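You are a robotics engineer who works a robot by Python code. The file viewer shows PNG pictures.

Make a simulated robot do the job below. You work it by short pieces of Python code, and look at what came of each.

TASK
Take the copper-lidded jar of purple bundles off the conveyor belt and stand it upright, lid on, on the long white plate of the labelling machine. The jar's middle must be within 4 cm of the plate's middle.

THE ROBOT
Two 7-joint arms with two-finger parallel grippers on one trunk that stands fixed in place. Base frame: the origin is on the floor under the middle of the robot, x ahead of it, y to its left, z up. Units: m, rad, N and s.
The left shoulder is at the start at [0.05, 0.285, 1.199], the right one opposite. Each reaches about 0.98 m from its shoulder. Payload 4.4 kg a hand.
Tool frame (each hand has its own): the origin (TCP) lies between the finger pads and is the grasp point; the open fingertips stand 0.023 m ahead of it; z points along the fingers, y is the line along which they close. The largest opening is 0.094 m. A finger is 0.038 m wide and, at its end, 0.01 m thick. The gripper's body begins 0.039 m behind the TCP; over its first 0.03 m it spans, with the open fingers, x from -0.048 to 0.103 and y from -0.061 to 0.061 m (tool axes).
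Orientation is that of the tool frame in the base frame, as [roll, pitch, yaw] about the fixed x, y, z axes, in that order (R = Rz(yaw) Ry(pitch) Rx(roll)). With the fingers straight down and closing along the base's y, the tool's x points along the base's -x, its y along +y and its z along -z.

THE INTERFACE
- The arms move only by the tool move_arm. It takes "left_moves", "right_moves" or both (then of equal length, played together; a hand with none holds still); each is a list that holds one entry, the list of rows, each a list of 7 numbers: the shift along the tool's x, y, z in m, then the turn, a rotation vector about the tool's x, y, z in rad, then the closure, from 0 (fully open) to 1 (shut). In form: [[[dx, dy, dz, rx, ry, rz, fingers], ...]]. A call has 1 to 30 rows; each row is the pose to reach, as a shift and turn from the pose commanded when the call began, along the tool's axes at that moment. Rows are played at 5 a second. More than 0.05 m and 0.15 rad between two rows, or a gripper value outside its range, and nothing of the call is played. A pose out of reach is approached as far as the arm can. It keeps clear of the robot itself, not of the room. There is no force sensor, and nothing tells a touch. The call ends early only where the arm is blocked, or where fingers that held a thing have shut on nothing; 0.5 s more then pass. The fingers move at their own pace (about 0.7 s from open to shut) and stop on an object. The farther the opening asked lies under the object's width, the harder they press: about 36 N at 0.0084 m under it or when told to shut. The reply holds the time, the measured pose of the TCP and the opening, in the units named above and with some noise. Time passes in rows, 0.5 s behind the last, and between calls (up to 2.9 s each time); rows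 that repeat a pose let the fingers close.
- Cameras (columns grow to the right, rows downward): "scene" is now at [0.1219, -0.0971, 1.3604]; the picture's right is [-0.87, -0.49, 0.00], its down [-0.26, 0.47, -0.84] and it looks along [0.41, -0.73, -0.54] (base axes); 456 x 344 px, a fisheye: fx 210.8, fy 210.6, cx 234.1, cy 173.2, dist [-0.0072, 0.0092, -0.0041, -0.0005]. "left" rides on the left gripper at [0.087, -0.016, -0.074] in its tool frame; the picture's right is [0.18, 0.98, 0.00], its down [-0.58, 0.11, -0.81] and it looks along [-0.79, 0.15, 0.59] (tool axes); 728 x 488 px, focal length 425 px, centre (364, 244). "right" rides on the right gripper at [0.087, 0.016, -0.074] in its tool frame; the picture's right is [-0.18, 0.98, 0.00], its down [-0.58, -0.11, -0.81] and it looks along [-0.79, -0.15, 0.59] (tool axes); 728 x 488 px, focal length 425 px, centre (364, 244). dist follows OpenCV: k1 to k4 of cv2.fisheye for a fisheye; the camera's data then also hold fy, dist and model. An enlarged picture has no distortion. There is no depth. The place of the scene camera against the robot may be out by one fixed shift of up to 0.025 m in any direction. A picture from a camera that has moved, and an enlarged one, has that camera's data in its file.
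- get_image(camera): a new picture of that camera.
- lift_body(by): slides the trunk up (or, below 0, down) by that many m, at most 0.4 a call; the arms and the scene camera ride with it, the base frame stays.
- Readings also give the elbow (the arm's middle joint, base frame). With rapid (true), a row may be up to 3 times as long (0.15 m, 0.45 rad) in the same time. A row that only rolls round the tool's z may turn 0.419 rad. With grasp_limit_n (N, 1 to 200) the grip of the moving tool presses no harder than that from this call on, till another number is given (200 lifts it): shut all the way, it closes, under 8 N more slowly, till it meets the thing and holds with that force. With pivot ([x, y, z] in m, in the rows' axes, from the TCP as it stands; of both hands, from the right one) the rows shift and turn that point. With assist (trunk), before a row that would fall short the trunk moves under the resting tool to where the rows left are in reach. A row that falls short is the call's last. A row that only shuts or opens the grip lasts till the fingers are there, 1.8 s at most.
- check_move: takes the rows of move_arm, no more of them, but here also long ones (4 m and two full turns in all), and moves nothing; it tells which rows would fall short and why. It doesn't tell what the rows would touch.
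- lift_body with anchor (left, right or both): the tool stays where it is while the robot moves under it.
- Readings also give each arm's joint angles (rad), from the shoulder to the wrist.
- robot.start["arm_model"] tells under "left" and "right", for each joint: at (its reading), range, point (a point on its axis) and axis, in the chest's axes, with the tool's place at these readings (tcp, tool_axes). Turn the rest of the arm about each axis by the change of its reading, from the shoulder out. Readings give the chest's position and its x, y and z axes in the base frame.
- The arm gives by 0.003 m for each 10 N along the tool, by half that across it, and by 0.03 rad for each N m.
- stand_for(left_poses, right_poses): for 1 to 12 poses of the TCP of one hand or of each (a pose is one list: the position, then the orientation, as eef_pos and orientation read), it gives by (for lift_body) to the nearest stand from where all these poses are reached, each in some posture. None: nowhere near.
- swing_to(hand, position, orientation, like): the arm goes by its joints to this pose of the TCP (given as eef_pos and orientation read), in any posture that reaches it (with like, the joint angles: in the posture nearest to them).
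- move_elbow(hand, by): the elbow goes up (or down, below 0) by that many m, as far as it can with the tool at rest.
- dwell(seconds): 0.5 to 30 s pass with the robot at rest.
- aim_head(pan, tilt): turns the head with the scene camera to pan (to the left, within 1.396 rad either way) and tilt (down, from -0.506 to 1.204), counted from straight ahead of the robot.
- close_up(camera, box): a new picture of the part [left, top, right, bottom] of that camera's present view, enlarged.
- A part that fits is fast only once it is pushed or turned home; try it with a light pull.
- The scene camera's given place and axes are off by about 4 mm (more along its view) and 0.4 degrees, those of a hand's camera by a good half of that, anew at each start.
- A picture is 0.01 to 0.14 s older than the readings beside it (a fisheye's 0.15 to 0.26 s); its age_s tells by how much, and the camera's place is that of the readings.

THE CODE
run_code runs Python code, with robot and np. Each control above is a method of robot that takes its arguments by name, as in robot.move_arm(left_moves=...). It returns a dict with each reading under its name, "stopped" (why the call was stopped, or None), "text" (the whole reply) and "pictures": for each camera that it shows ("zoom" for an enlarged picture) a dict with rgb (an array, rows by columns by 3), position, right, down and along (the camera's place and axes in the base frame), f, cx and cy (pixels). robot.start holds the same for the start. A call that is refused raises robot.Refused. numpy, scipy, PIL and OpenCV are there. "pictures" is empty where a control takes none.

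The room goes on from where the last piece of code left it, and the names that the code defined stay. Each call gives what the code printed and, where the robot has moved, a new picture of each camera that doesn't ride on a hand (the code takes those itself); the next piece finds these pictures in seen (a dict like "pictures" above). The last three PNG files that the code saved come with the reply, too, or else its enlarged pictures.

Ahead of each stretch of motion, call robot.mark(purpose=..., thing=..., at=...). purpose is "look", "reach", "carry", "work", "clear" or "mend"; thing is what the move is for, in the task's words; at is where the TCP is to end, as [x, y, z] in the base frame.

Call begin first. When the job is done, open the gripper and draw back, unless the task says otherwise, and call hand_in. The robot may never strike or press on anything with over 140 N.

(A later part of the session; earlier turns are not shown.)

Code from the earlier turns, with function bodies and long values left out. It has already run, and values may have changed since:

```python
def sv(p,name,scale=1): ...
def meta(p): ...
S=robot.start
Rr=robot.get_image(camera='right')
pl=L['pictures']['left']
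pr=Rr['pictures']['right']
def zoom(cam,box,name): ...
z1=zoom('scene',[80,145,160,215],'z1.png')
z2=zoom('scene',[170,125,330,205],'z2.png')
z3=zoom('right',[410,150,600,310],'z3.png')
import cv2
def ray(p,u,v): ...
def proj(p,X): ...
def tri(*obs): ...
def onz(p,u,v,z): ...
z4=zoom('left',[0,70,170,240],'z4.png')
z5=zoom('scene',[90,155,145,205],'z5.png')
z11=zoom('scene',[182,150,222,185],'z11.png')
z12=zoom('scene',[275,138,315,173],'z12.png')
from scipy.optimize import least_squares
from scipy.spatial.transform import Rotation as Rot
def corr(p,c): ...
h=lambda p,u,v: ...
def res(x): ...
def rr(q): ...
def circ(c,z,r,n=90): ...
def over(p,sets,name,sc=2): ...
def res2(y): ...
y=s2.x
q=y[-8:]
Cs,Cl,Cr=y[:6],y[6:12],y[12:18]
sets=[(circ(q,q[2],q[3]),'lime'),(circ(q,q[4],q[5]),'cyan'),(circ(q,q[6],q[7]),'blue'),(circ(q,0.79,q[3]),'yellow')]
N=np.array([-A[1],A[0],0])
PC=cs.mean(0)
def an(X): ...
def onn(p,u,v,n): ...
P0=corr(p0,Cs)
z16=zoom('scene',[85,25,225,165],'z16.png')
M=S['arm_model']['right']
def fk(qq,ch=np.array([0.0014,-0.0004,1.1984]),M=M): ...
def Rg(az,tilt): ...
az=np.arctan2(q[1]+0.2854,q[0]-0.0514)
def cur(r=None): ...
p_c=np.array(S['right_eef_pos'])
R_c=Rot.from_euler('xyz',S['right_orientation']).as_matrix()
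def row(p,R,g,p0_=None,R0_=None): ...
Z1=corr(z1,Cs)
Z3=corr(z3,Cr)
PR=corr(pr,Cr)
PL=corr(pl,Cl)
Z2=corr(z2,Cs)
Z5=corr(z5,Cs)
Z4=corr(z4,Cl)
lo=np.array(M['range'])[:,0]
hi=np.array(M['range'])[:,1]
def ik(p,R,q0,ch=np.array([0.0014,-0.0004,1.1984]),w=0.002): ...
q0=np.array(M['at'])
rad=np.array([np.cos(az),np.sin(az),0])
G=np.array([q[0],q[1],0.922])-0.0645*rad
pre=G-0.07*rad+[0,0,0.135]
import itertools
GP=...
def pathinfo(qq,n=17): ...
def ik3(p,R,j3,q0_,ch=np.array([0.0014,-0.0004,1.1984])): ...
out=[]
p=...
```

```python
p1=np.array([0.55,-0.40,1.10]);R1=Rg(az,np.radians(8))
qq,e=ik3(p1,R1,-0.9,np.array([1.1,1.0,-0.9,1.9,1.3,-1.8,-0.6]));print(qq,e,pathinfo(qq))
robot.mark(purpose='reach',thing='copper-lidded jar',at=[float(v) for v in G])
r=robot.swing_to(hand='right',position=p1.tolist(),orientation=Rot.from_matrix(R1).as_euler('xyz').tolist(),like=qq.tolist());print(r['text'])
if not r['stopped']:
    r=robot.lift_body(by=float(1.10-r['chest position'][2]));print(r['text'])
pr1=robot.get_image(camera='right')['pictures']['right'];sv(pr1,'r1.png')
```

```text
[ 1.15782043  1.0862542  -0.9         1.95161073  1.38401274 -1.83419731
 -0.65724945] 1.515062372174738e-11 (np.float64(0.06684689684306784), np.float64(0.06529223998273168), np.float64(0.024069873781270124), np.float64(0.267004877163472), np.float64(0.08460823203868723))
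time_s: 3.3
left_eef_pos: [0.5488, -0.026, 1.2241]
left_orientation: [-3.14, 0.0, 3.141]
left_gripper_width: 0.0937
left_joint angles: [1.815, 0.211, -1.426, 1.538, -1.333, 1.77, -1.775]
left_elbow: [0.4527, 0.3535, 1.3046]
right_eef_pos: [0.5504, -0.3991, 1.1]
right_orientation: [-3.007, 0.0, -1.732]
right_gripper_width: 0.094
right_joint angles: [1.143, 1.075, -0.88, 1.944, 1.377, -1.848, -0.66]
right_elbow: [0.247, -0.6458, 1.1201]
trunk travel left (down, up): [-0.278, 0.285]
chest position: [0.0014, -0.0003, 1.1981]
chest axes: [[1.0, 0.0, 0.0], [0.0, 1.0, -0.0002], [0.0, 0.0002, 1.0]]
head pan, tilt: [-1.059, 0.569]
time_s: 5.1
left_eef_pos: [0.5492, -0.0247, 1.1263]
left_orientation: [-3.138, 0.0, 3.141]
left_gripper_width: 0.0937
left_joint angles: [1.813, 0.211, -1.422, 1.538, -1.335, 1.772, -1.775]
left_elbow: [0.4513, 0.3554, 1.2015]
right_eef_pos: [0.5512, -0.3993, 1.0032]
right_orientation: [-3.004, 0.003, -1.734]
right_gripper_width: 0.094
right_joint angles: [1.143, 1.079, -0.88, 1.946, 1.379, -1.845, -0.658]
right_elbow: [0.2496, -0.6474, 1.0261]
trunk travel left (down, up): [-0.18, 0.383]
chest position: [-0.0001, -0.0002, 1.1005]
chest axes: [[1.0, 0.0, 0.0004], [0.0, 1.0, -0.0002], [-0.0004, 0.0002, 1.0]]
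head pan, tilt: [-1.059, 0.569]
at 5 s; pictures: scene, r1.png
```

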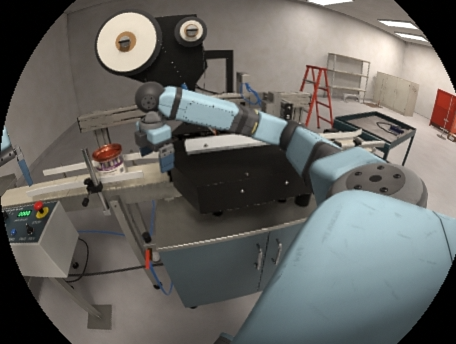

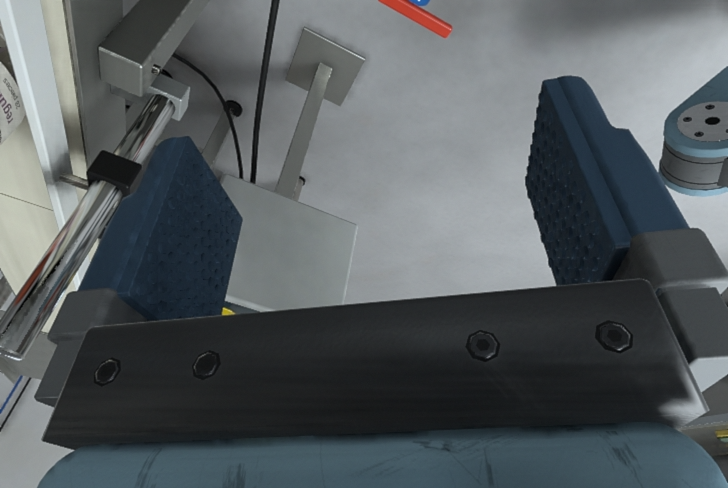

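```python
z18=zoom('scene',[85,0,225,140],'z18.png'); sv(z18,'z18.png',2)
z19=zoom('scene',[85,135,130,180],'z19.png')
over(corr(z19,Cs),sets,'z19.png')
pl1=robot.get_image(camera='left')['pictures']['left'];over(corr(pl1,Cl),sets,'l1.png',1.5)
from scipy.spatial.transform import Slerp
from scipy.interpolate import CubicSpline
def setcur(r):
    global p_c,R_c
    p_c=np.array(r['right_eef_pos']);R_c=Rot.from_euler('xyz',r['right_orientation']).as_matrix()
setcur(r)
def bez(P,t):
    P=[np.array(a,float) for a in P]
    while len(P)>1: P=[a*(1-t)+b*t for a,b in zip(P[:-1],P[1:])]
    return P[0]
def ease(t): return 0.35*t+0.65*(3*t*t-2*t**3)
def mk(ctrl,R1,g0,g1,n):
    sl=Slerp([0,1],Rot.from_matrix([R_c,R1]));rows=[]
    for i in range(1,n+1):
        t=min(1,ease(i/n));rows.append(row(bez([p_c]+ctrl,t),sl(t).as_matrix(),g0+(g1-g0)*t))
    return rows
pre=G-0.05*R1[:,2]
rows=mk([[0.78,-0.42,1.0],pre],R1,0,0.5,11)
print(pre,an(pre));print(robot.check_move(right_moves=[rows])['text'])
```

```text
z18.png (456, 456, 3) {'position': [0.1214, -0.0969, 1.2625], 'right': [-0.8721, -0.4892, -0.0003], 'down': [-0.2632, 0.4697, -0.8427], 'along': [0.4124, -0.7349, -0.5384], 'f': 353.7, 'cx': 455.8, 'cy': 512.0, 'age_s': 0.168}
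z19.png (456, 456, 3) {'position': [0.1214, -0.0969, 1.2625], 'right': [-0.8721, -0.4892, -0.0003], 'down': [-0.2632, 0.4697, -0.8427], 'along': [0.4124, -0.7349, -0.5384], 'f': 1380.6, 'cx': 1200.2, 'cy': 354.6, 'age_s': 0.168}
[ 0.87016889 -0.41703456  0.9715134 ] [ 0.554 -0.053  0.972]
every row is in reach
at 5 s; pictures: scene, z18.png, z19.png, l1.png
```

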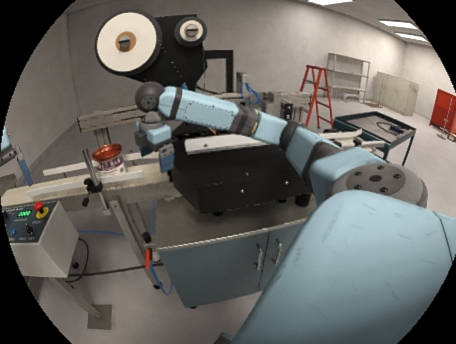

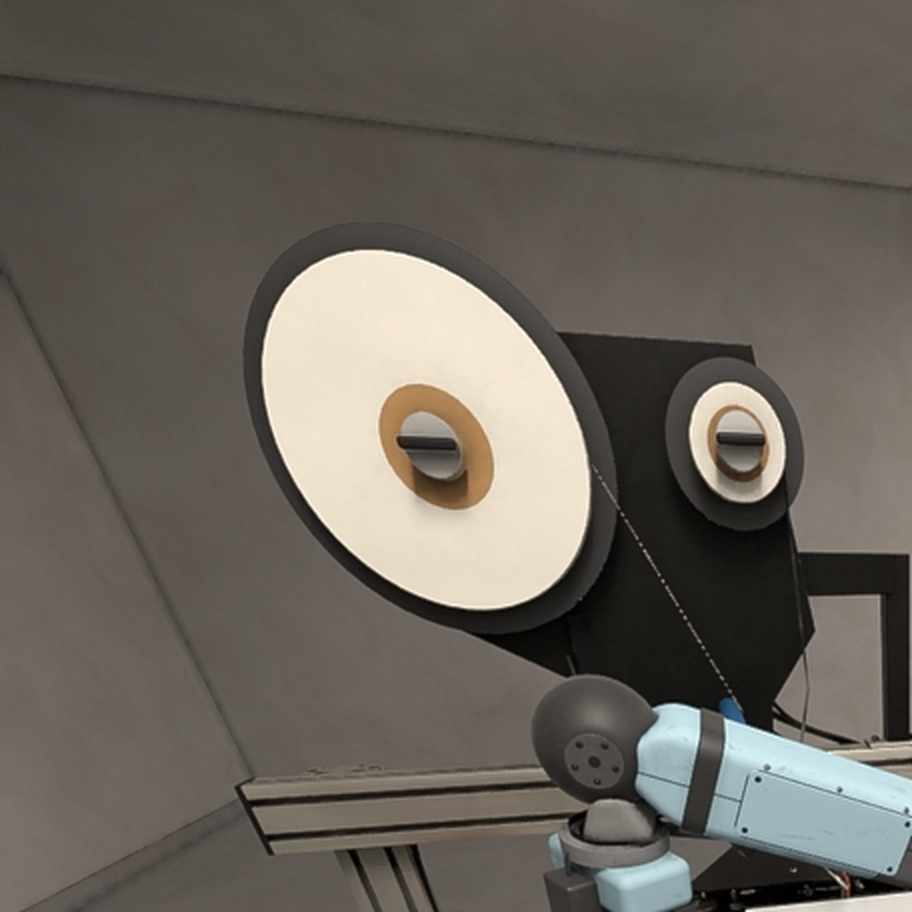

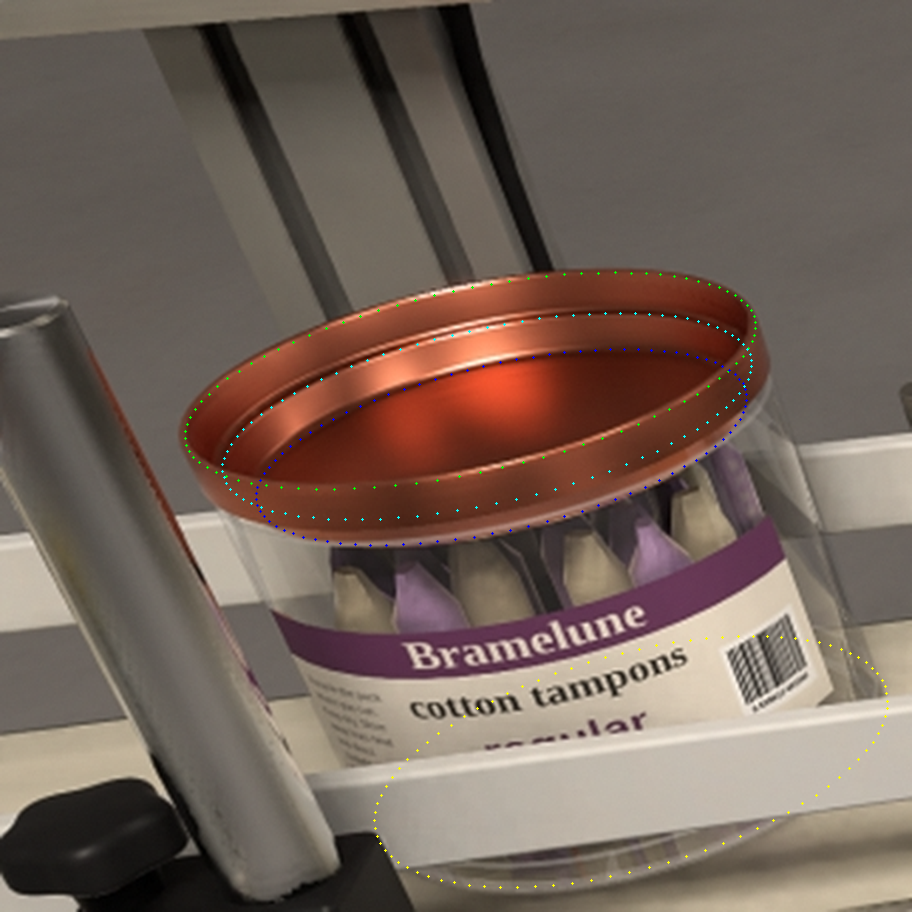

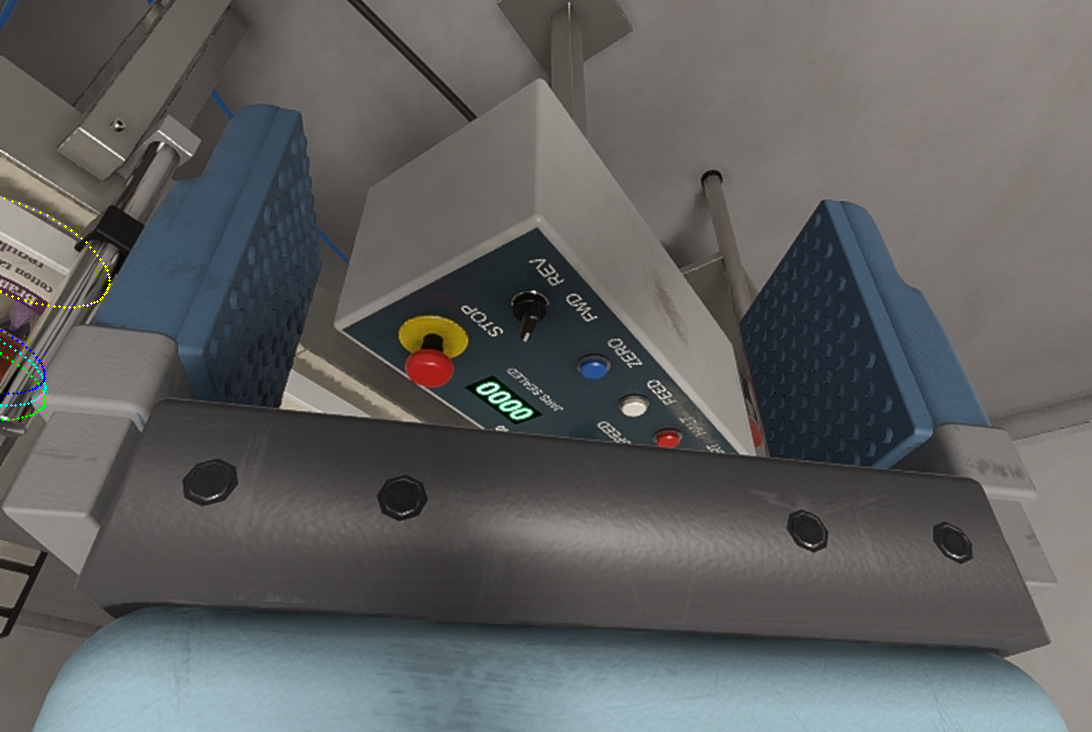

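```python
Z16=corr(z16,Cs);Z18=corr(z18,Cs)
for nm,a,b in(('bar',(414,425),(427,443)),('core',(422,422),(436,446)),('web',(593,431),(593,466)),('sbar',(757,406),(740,438)),('beam',(182,763),(236,790))):
    X,e=tri((Z16,a[0]/2,a[1]/2),(Z18,b[0]/2,b[1]/2));print(nm,an(X),e)
    if nm=='core': nr=an(X)[1]
print('reel bottom',an(onn(Z18,480/2,610/2,nr)),'flange',an(onn(Z18,490/2,634/2,nr-0.07)))
print('roller2',[an(onn(Z16,335,345.5,n)) for n in(0,-0.1,-0.2)])
if an(onn(Z18,480/2,610/2,nr))[2]>1.2:
    r=robot.move_arm(right_moves=[rows]);print(r['text']);setcur(r)
    pr2=robot.get_image(camera='right')['pictures']['right'];sv(pr2,'r2raw.png',1.5);over(pr2,sets,'r2.png',1.5)
    z20=zoom('scene',[80,95,160,180],'z20.png');sv(z20,'z20.png',2)
```

```text
bar [ 0.43  -0.038  1.336] [0.0002, 0.0002]
core [ 0.431 -0.064  1.338] [0.0002, 0.0002]
web [ 0.321 -0.088  1.33 ] [0.0004, 0.0004]
sbar [ 0.201 -0.036  1.346] [0.0006, 0.0006]
beam [ 0.766 -0.252  1.054] [0.0004, 0.0004]
reel bottom [ 0.432 -0.064  1.228] flange [ 0.445 -0.134  1.206]
roller2 [array([ 0.295, -0.   ,  1.157]), array([ 0.299, -0.1  ,  1.129]), array([ 0.303, -0.2  ,  1.101])]
time_s: 7.7
left_eef_pos: [0.5499, -0.0242, 1.1257]
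left_orientation: [-3.14, 0.0, 3.141]
left_gripper_width: 0.0937
left_joint angles: [1.813, 0.211, -1.422, 1.538, -1.337, 1.773, -1.775]
left_elbow: [0.4513, 0.3554, 1.2015]
right_eef_pos: [0.8688, -0.4171, 0.9709]
right_orientation: [-3.001, 0.001, -1.723]
right_gripper_width: 0.0486
right_joint angles: [1.496, 0.356, -1.049, 0.463, 1.063, -1.583, -1.37]
right_elbow: [0.4462, -0.4149, 1.0809]
right joints allow a turn about the tool's z of: [4.363, -1.571]
trunk travel left (down, up): [-0.18, 0.383]
chest position: [0.0003, -0.0002, 1.1001]
chest axes: [[1.0, 0.0, 0.0], [0.0, 1.0, -0.0001], [0.0, 0.0001, 1.0]]
head pan, tilt: [-1.059, 0.569]
z20.png (456, 456, 3) {'position': [0.1219, -0.097, 1.2621], 'right': [-0.8721, -0.4893, 0.0001], 'down': [-0.2636, 0.4698, -0.8425], 'along': [0.4122, -0.7348, -0.5387], 'f': 770.8, 'cx': 738.9, 'cy': 400.3, 'age_s': 0.167}
at 8 s; pictures: scene, r2raw.png, r2.png, z20.png
```

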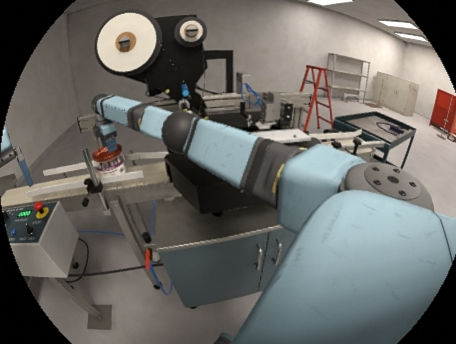

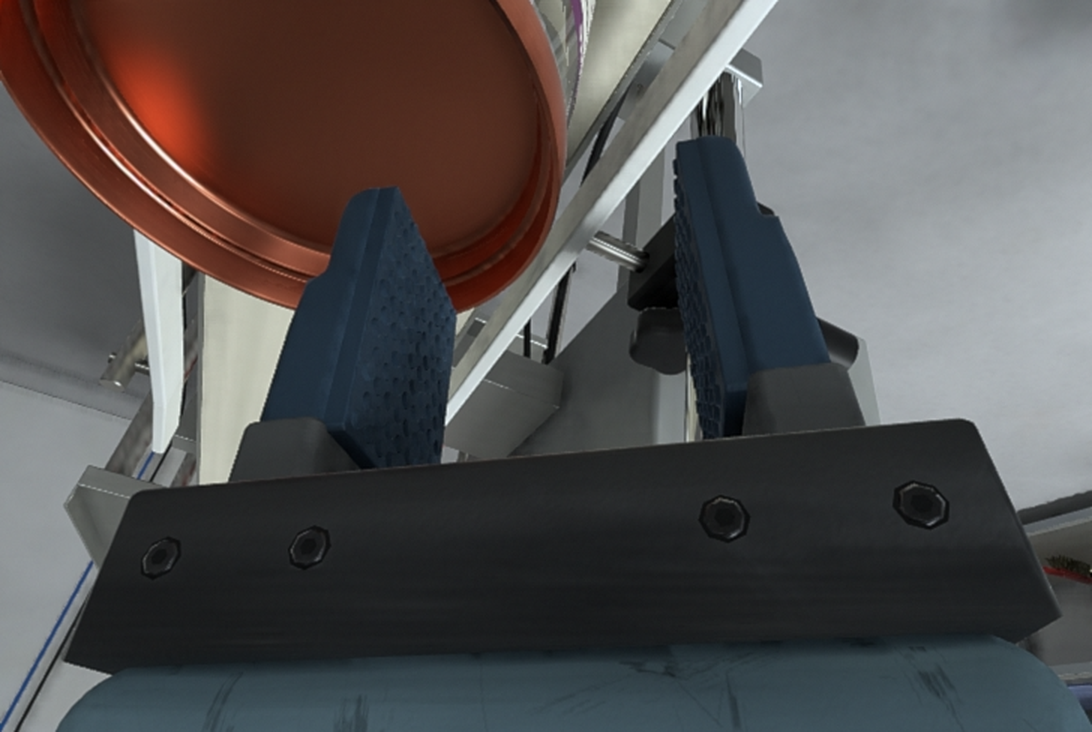

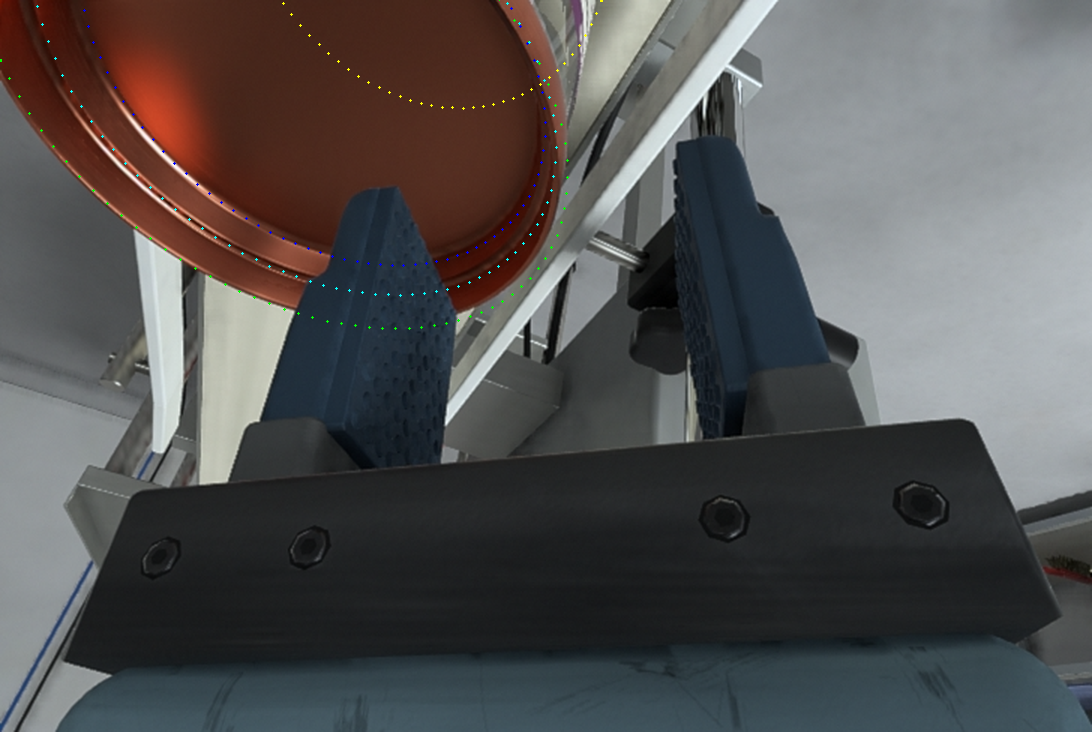

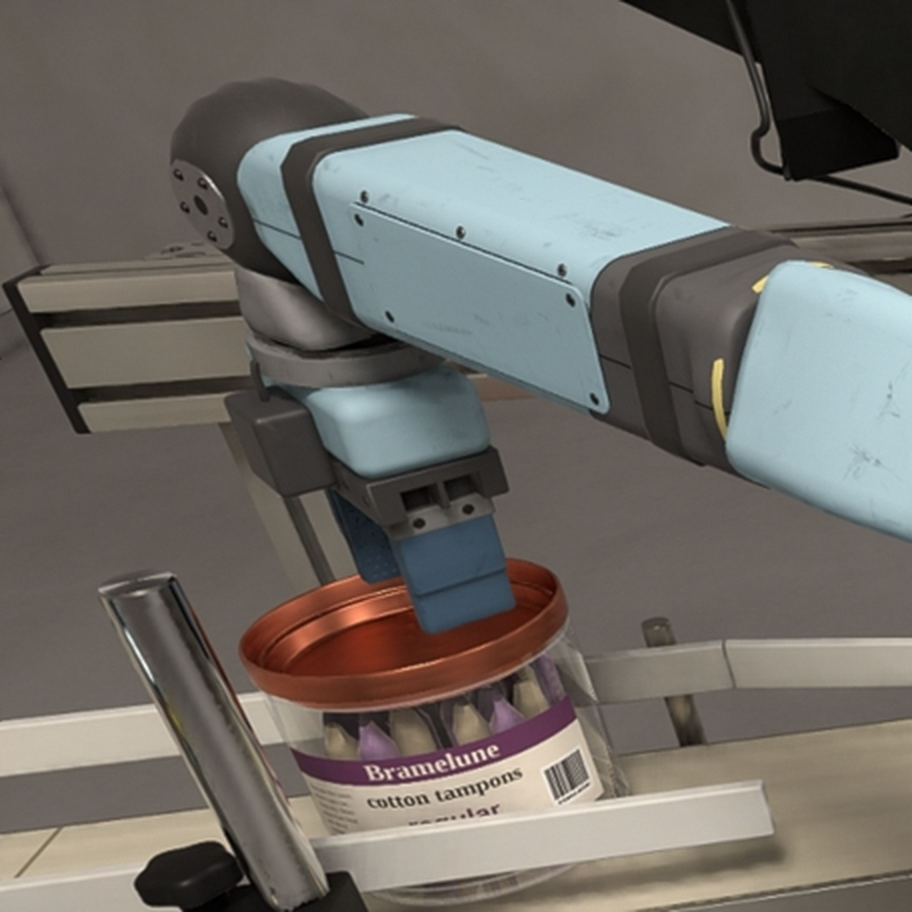

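```python
R_s=Rot.from_euler('xyz',S['right_orientation']).as_matrix()
def corrR(p,c,Rnow):
    D=Rnow@R_s.T;return corr(p,np.concatenate([D@c[:3],D@c[3:]]))
# outer silhouette of the rim from colour
im=np.asarray(pr2['rgb']).astype(float);mask=((im[...,0]-im[...,2])>18)&(im[...,0]>1.35*im[...,1])
cn=max(cv2.findContours(mask.astype(np.uint8),cv2.RETR_EXTERNAL,cv2.CHAIN_APPROX_NONE)[0],key=len)[:,0,:].astype(float)+0.5
sel=cn[((cn[:,0]>3)&(cn[:,0]<190)&(cn[:,1]>55))|((cn[:,0]>310)&(cn[:,1]>140))][::15]
t2=np.vstack([sel,np.array([(497,3),(525,50),(548,105)])/1.5])
f2=np.array([(76,10),(100,80),(150,150),(200,195),(250,226),(320,253),(450,256),(500,225),(530,180)])/1.5
l2=np.array([(28,10),(60,105),(100,160),(200,240),(300,281),(460,283),(510,250)])/1.5
R2=R_c.copy()
def res3(y):
    r=list(res2(y));q=y[-8:];P=corrR(pr2,y[12:18],R2)
    for pts,z,R,sg in((t2,q[2],q[3],0.0005),(l2,q[4],q[5],0.0007),(f2,q[6],q[7],0.0007)):
        for u,v in pts: r.append((np.linalg.norm(onz(P,u,v,z)[:2]-q[:2])-R)/sg)
    return np.array(r)
s3=least_squares(res3,y);y3=s3.x;q=y3[-8:];print(s3.cost,q.round(4),np.sqrt(np.diag(np.linalg.inv(s3.jac.T@s3.jac)))[-8:].round(4));print(y3[:18].reshape(3,6).round(4));P3=y3[18:-8].reshape(-1,3);print(P3[5:9].round(4))
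Cs,Cl,Cr=y3[:6],y3[6:12],y3[12:18]
sets=[(circ(q,q[2],q[3]),'lime'),(circ(q,q[4],q[5]),'cyan'),(circ(q,q[6],q[7]),'blue'),(circ(q,0.79,q[3]),'yellow')]
z21=zoom('right',[250,0,450,220],'z21.png');over(corrR(z21,Cr,R2),sets,'z21.png',1.5)
z22=zoom('right',[0,30,250,220],'z22.png');over(corrR(z22,Cr,R2),sets,'z22.png',1.5)
over(corr(z19,Cs),sets,'z19.png')
```

```text
127.00243545177726 [ 0.943  -0.4305  0.9168  0.0688  0.906   0.0656  0.8955  0.0614] [0.0013 0.0007 0.0009 0.0003 0.001  0.0005 0.001  0.0005]
[[ 0.0054  0.0155 -0.0051  0.0036  0.0005  0.001 ]
 [ 0.0027 -0.0019  0.0008 -0.0005  0.0017  0.0006]
 [ 0.0003 -0.0009 -0.0002  0.004   0.0027  0.0003]]
[[ 0.5501 -0.626   0.9392]
 [ 0.5858 -0.5606  0.9316]
 [ 0.5844 -0.56    0.9199]
 [ 0.6528 -0.6364  0.9332]]
z21.png (488, 728, 3) {'position': [0.8301, -0.4977, 1.043], 'right': [-0.9339, 0.3286, -0.1407], 'down': [0.0803, 0.5764, 0.8132], 'along': [0.3483, 0.7482, -0.5647], 'f': 942.0, 'cx': 395.1, 'cy': 541.2, 'age_s': 0.036}
z22.png (488, 728, 3) {'position': [0.8301, -0.4977, 1.043], 'right': [-0.9339, 0.3286, -0.1407], 'down': [0.0803, 0.5764, 0.8132], 'along': [0.3483, 0.7482, -0.5647], 'f': 1090.8, 'cx': 934.9, 'cy': 549.6, 'age_s': 0.036}
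at 8 s; pictures: z21.png, z22.png, z19.png
```

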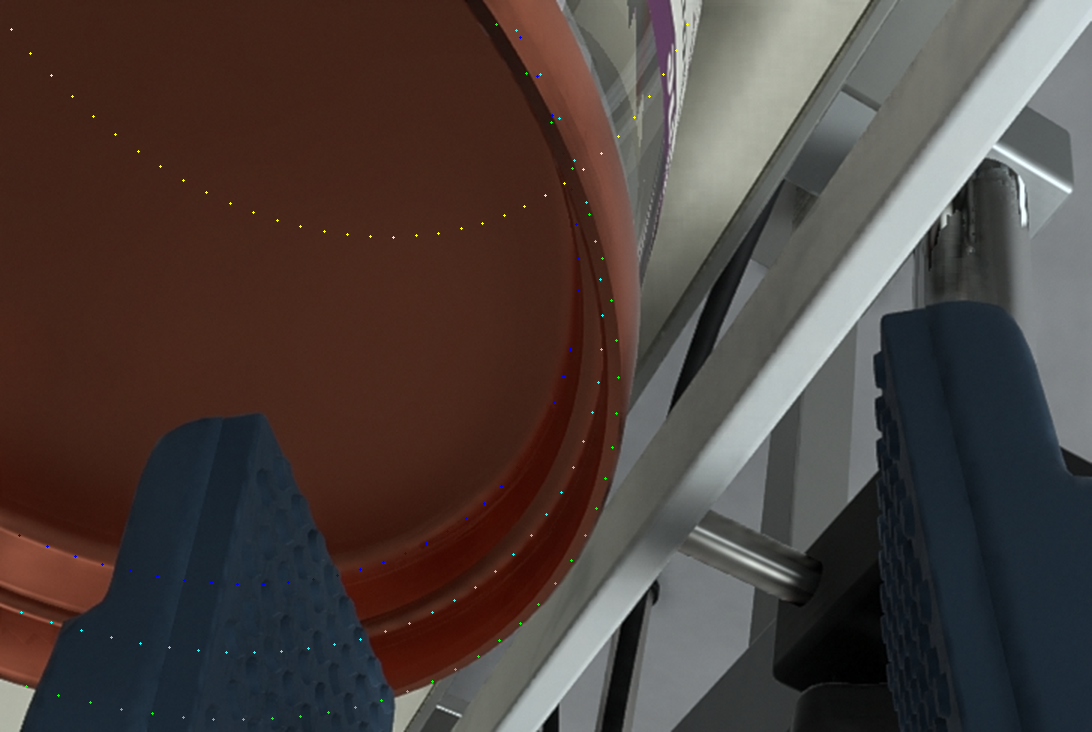

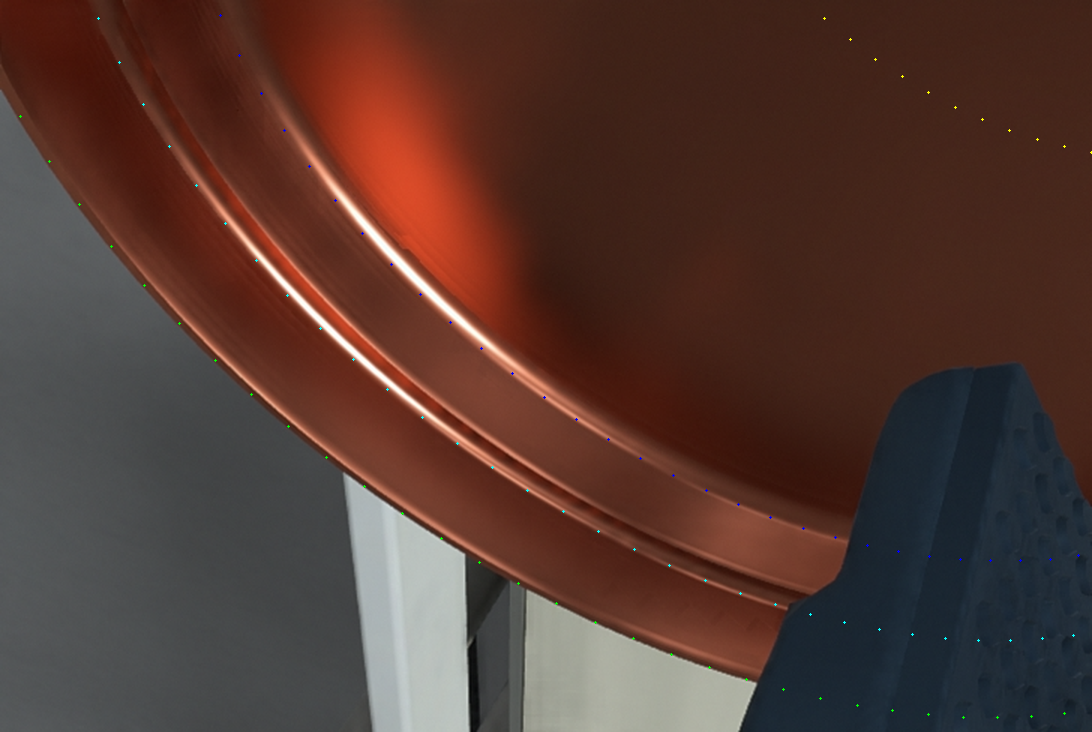

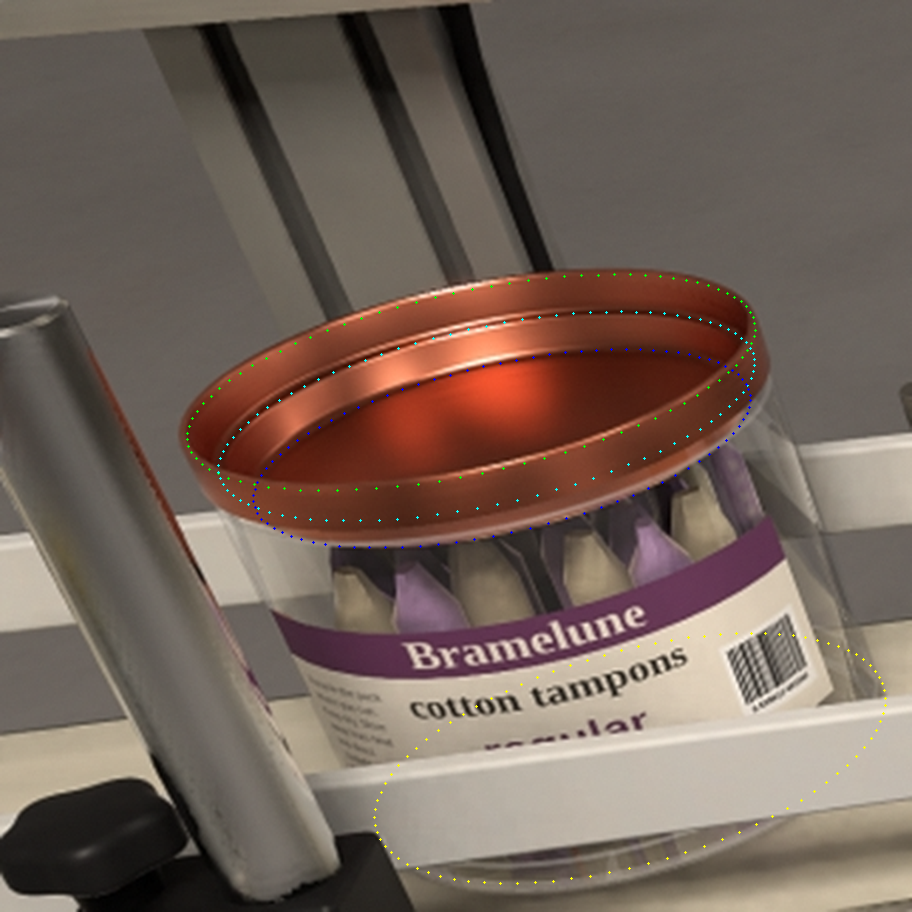

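```python
az=np.arctan2(q[1]+0.2852,q[0]-0.0503);rad=np.array([np.cos(az),np.sin(az),0])
G=np.array([q[0],q[1],0.9195])-0.0668*rad;R1=Rg(az,np.radians(8))
rows=mk([G],R1,0.5,0.68,5)
c=robot.check_move(right_moves=[rows])['text'];print(G,c)
if 'every row' in c:
    robot.mark(purpose='reach',thing='copper-lidded jar',at=G.tolist())
    r=robot.move_arm(right_moves=[rows]);print(r['stopped'],r['right_eef_pos'],r['right_orientation'],r['right_gripper_width']);setcur(r)
    if not r['stopped'] and np.linalg.norm(p_c-G)<0.003:
        r=robot.move_arm(right_moves=[[[0,0,0,0,0,0,1.0]]]);setcur(r)
    print(r['text'])
    pr3=robot.get_image(camera='right')['pictures']['right'];over(corrR(pr3,Cr,R_c),sets,'r3.png',1.5)
    z23=zoom('scene',[85,130,135,185],'z23.png');over(corr(z23,Cs),sets,'z23.png')
```

```text
[ 0.87707243 -0.41977511  0.9195    ] every row is in reach
None [0.8781, -0.4189, 0.9194] [-3.002, 0.001, -1.731] 0.0297
time_s: 9.9
left_eef_pos: [0.5499, -0.0242, 1.1256]
left_orientation: [-3.14, 0.0, 3.141]
left_gripper_width: 0.0937
left_joint angles: [1.813, 0.211, -1.422, 1.538, -1.337, 1.773, -1.775]
left_elbow: [0.4513, 0.3554, 1.2015]
right_eef_pos: [0.8768, -0.4195, 0.9197]
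right_orientation: [-3.004, -0.003, -1.731]
right_gripper_width: 0.0135
right_joint angles: [1.466, 0.295, -1.042, 0.318, 1.042, -1.489, -1.429]
right_elbow: [0.4551, -0.3919, 1.0684]
right joints allow a turn about the tool's z of: [4.363, -1.571]
trunk travel left (down, up): [-0.18, 0.383]
chest position: [0.0003, -0.0001, 1.1001]
chest axes: [[1.0, 0.0, 0.0], [0.0, 1.0, -0.0002], [0.0, 0.0002, 1.0]]
head pan, tilt: [-1.059, 0.569]
z23.png (456, 456, 3) {'position': [0.1219, -0.0969, 1.2621], 'right': [-0.8721, -0.4893, 0.0001], 'down': [-0.2636, 0.4697, -0.8426], 'along': [0.4122, -0.7349, -0.5386], 'f': 1254.2, 'cx': 1095.0, 'cy': 344.1, 'age_s': 0.183}
at 10 s; pictures: scene, r3.png, z23.png
```

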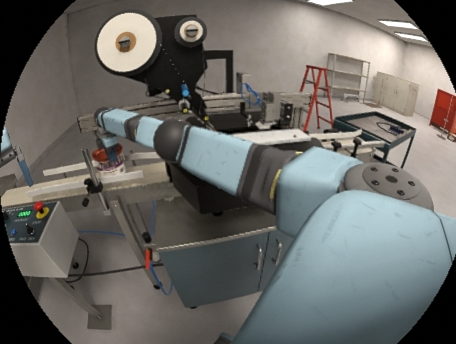

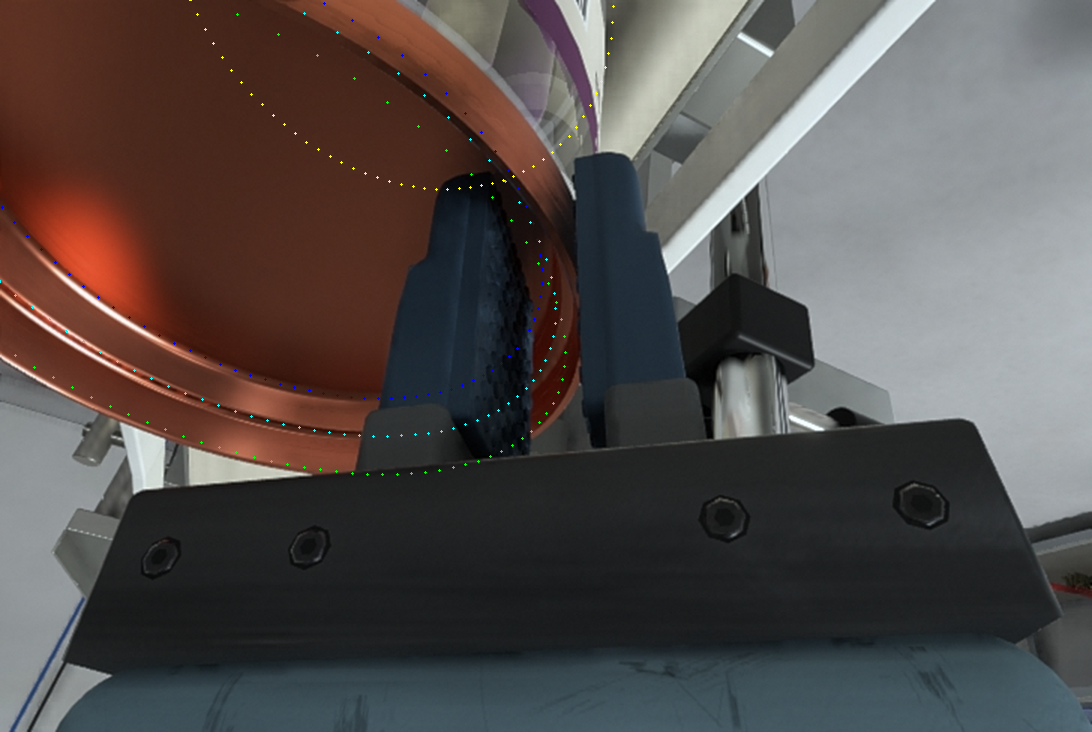

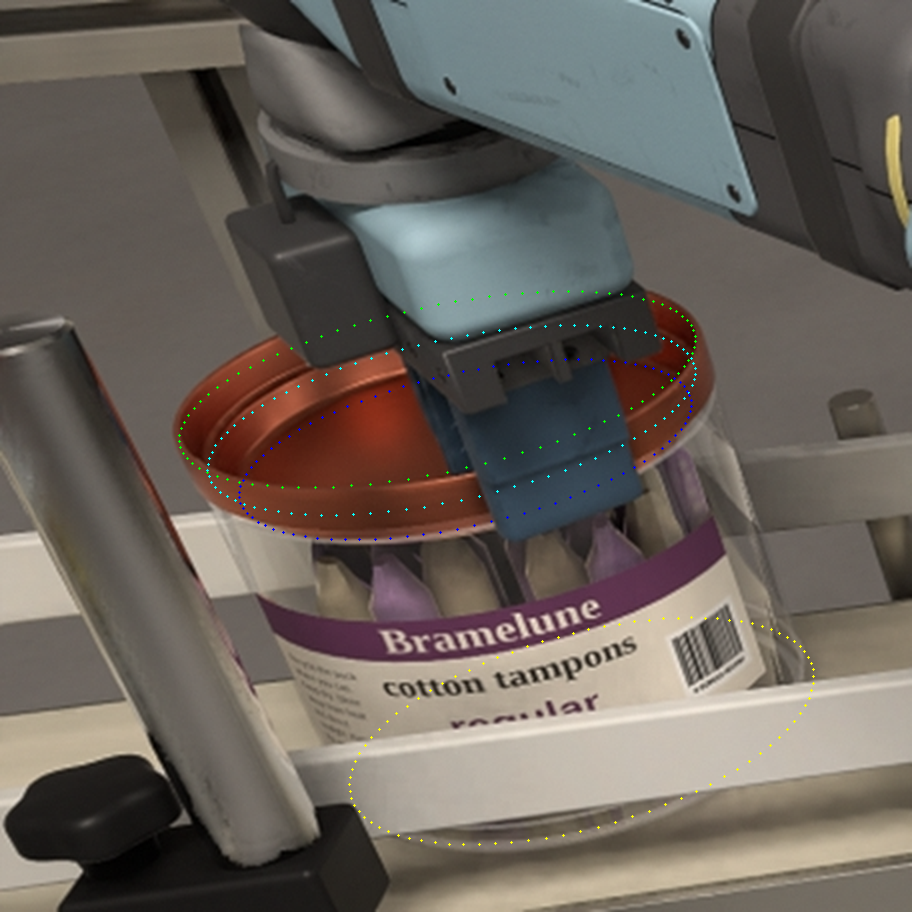

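```python
z24=zoom('scene',[85,135,130,180],'z24.png');sv(z24,'z24.png',2.5);sv(z19,'z19.png',2.5)
z25=zoom('right',[170,0,450,190],'z25.png');sv(z25,'z25.png',1.5)
PR3=corrR(pr3,Cr,R_c);Z23=corr(z23,Cs)
def fitring(obs,c0,R=0.0692):
    def f(w):
        n=np.array([w[3],w[4],1]);n/=np.linalg.norm(n);r=[]
        for P,pts in obs:
            for u,v in pts:
                o,d=ray(P,u,v);X=o+d*((w[:3]-o)@n)/(d@n);r.append(np.linalg.norm(X-w[:3])-R)
        return r
    s=least_squares(f,list(c0)+[0,0]);return s.x,np.std(s.fun)
rimR=np.array([(280,0),(350,41),(420,88),(490,152),(540,220),(570,300),(570,380),(540,432),(340,473),(200,452),(100,417),(0,360)])/1.5
print(fitring([(PR3,rimR),(Z23,np.array([(175,435),(220,372),(270,341),(655,291),(695,322),(250,484),(350,490),(450,476),(650,403),(690,365)])/2)],q[:3]))
```

```text
z24.png (456, 456, 3) {'position': [0.1219, -0.0969, 1.2621], 'right': [-0.8721, -0.4893, 0.0001], 'down': [-0.2636, 0.4697, -0.8426], 'along': [0.4122, -0.7349, -0.5386], 'f': 1380.6, 'cx': 1200.2, 'cy': 354.6, 'age_s': 0.183}
z25.png (488, 728, 3) {'position': [0.8374, -0.5005, 0.99], 'right': [-0.9317, 0.3368, -0.1357], 'down': [0.0902, 0.5768, 0.8118], 'along': [0.3516, 0.7443, -0.5679], 'f': 1090.8, 'cx': 502.7, 'cy': 626.7, 'age_s': 0.052}
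(array([ 0.94043299, -0.43156243,  0.91867576, -0.04298769,  0.01273722]), np.float64(0.001371892204344139))
at 10 s; pictures: z24.png, z19.png, z25.png
```

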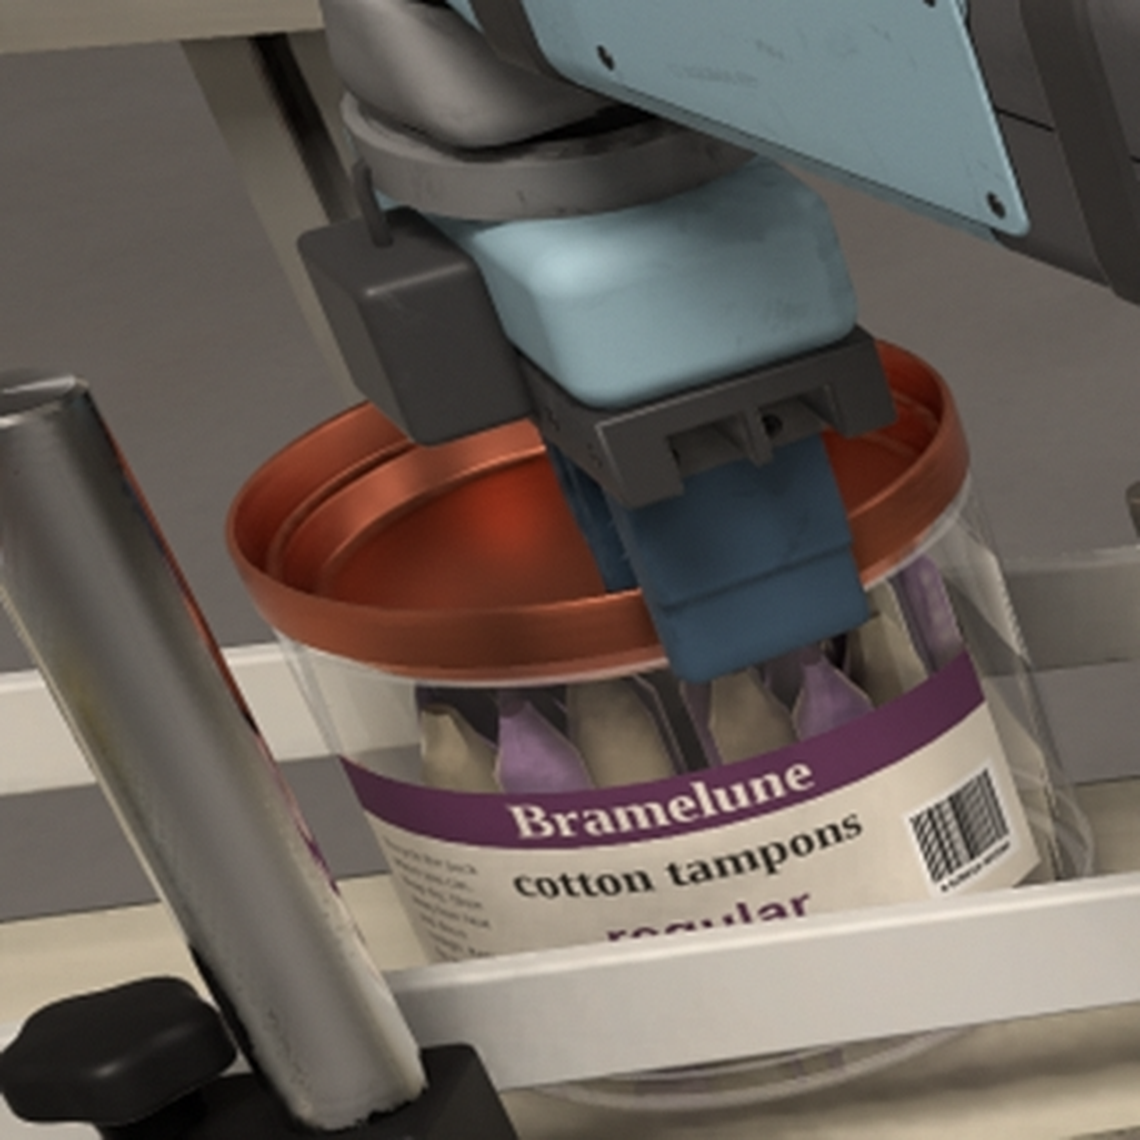

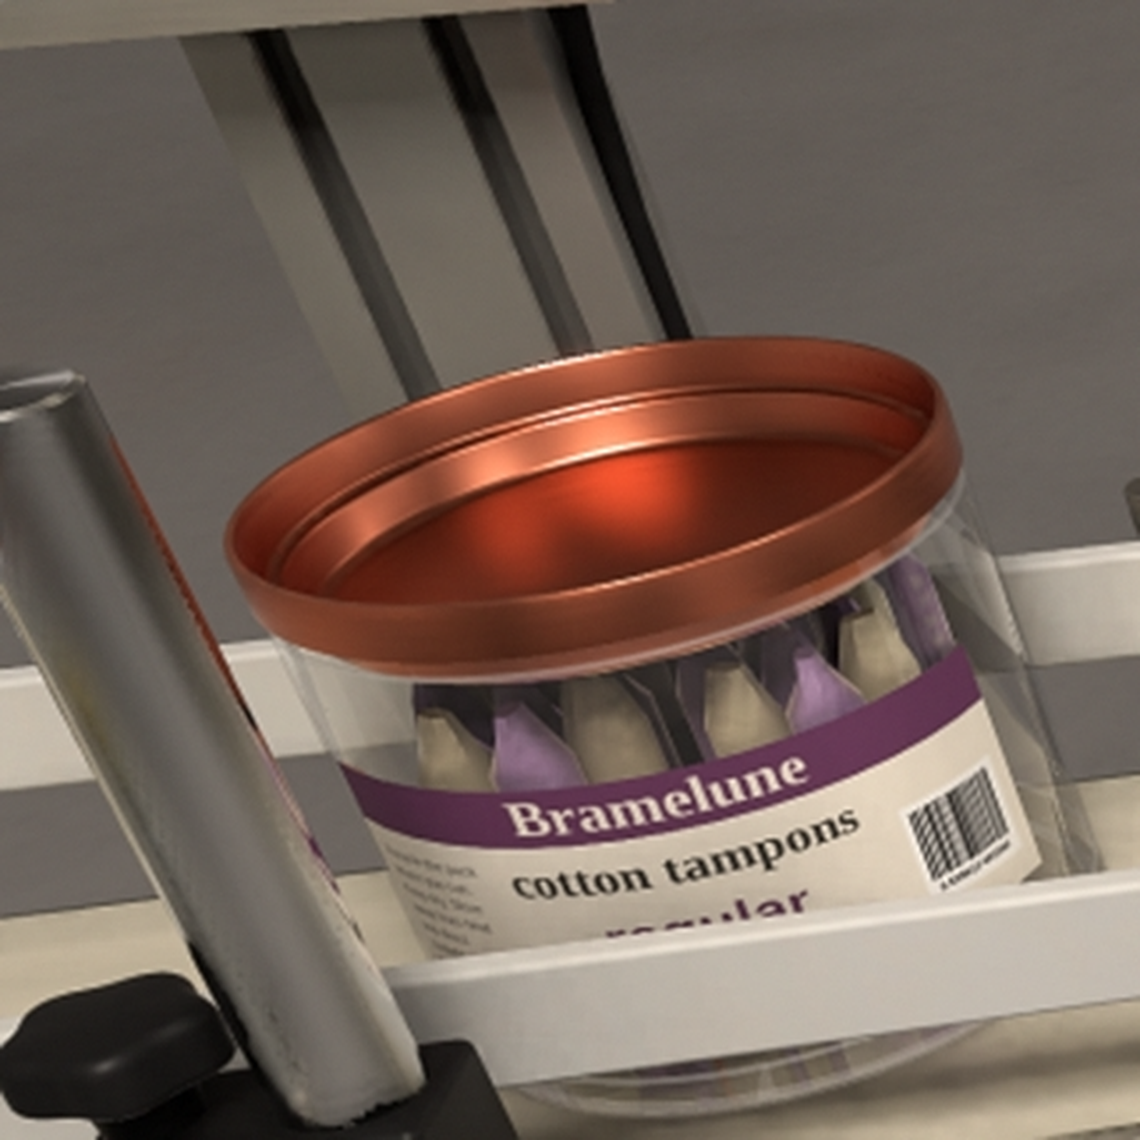

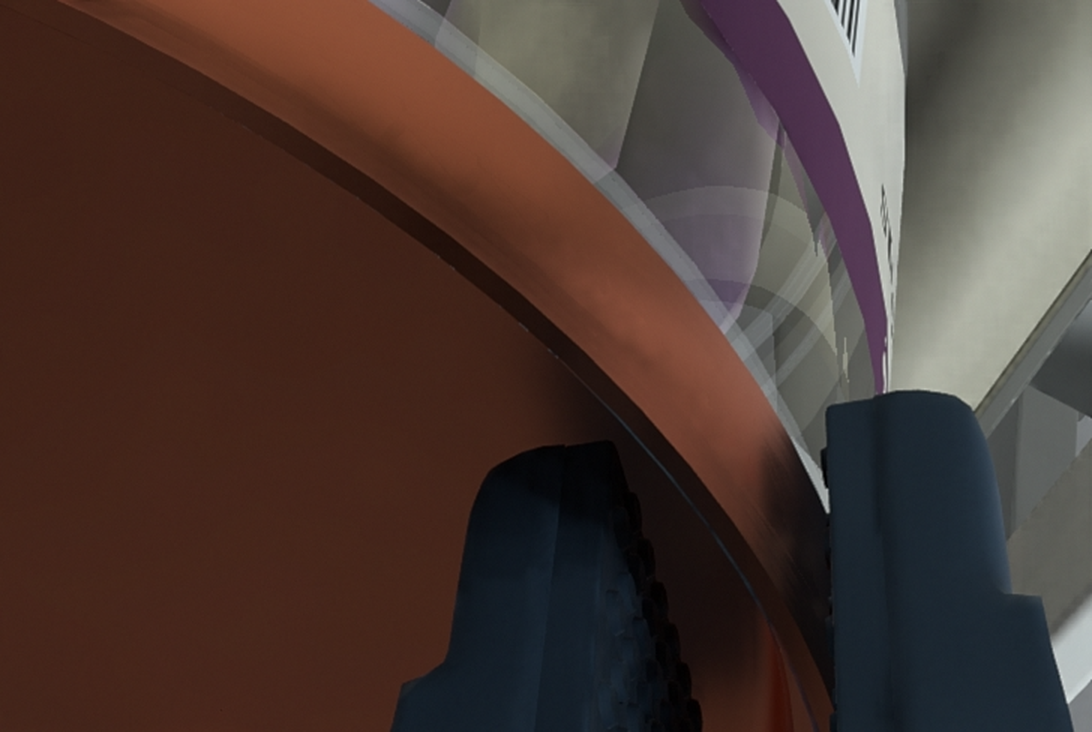

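```python
Z11=corr(z11,Cs);Z12=corr(z12,Cs);zp=0.9325
cs=np.array([onz(Z11,258/2,588/2,zp),onz(Z11,243/2,365/2,zp),onz(Z12,456/2,347/2,zp),onz(Z12,665/2,509/2,zp)]);PC=cs.mean(0);print(PC)
A=cs[0]-cs[3];A/=np.linalg.norm(A);N=np.array([-A[1],A[0],0])
azp=np.radians(-36)
Gp=PC-0.0668*np.array([np.cos(azp),np.sin(azp),0])+[0,0,0.9195-0.786]
robot.mark(purpose='carry',thing='copper-lidded jar',at=Gp.tolist())
rows=mk([G-0.006*rad+[0,0,0.03]],Rg(az,np.radians(6.5)),1,1,5)
r=robot.move_arm(right_moves=[rows]);setcur(r);print(r['stopped'],r['right_eef_pos'],r['right_orientation'],r['right_gripper_width'],r['right_joint angles'])
pr4=robot.get_image(camera='right')['pictures']['right'];sv(pr4,'r4.png',1.5)
z26=zoom('scene',[85,130,135,185],'z26.png');over(corr(z26,Cs),sets,'z26.png')
```

```text
[ 0.44193934 -0.77391454  0.9325    ]
None [0.872, -0.4184, 0.9486] [-3.026, -0.003, -1.739] 0.0135 [1.491, 0.312, -1.033, 0.365, 1.038, -1.56, -1.4]
z26.png (456, 456, 3) {'position': [0.1223, -0.0972, 1.262], 'right': [-0.8721, -0.4893, 0.0003], 'down': [-0.2639, 0.4699, -0.8423], 'along': [0.412, -0.7347, -0.539], 'f': 1254.2, 'cx': 1095.0, 'cy': 344.1, 'age_s': 0.183}
at 11 s; pictures: scene, r4.png, z26.png
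```

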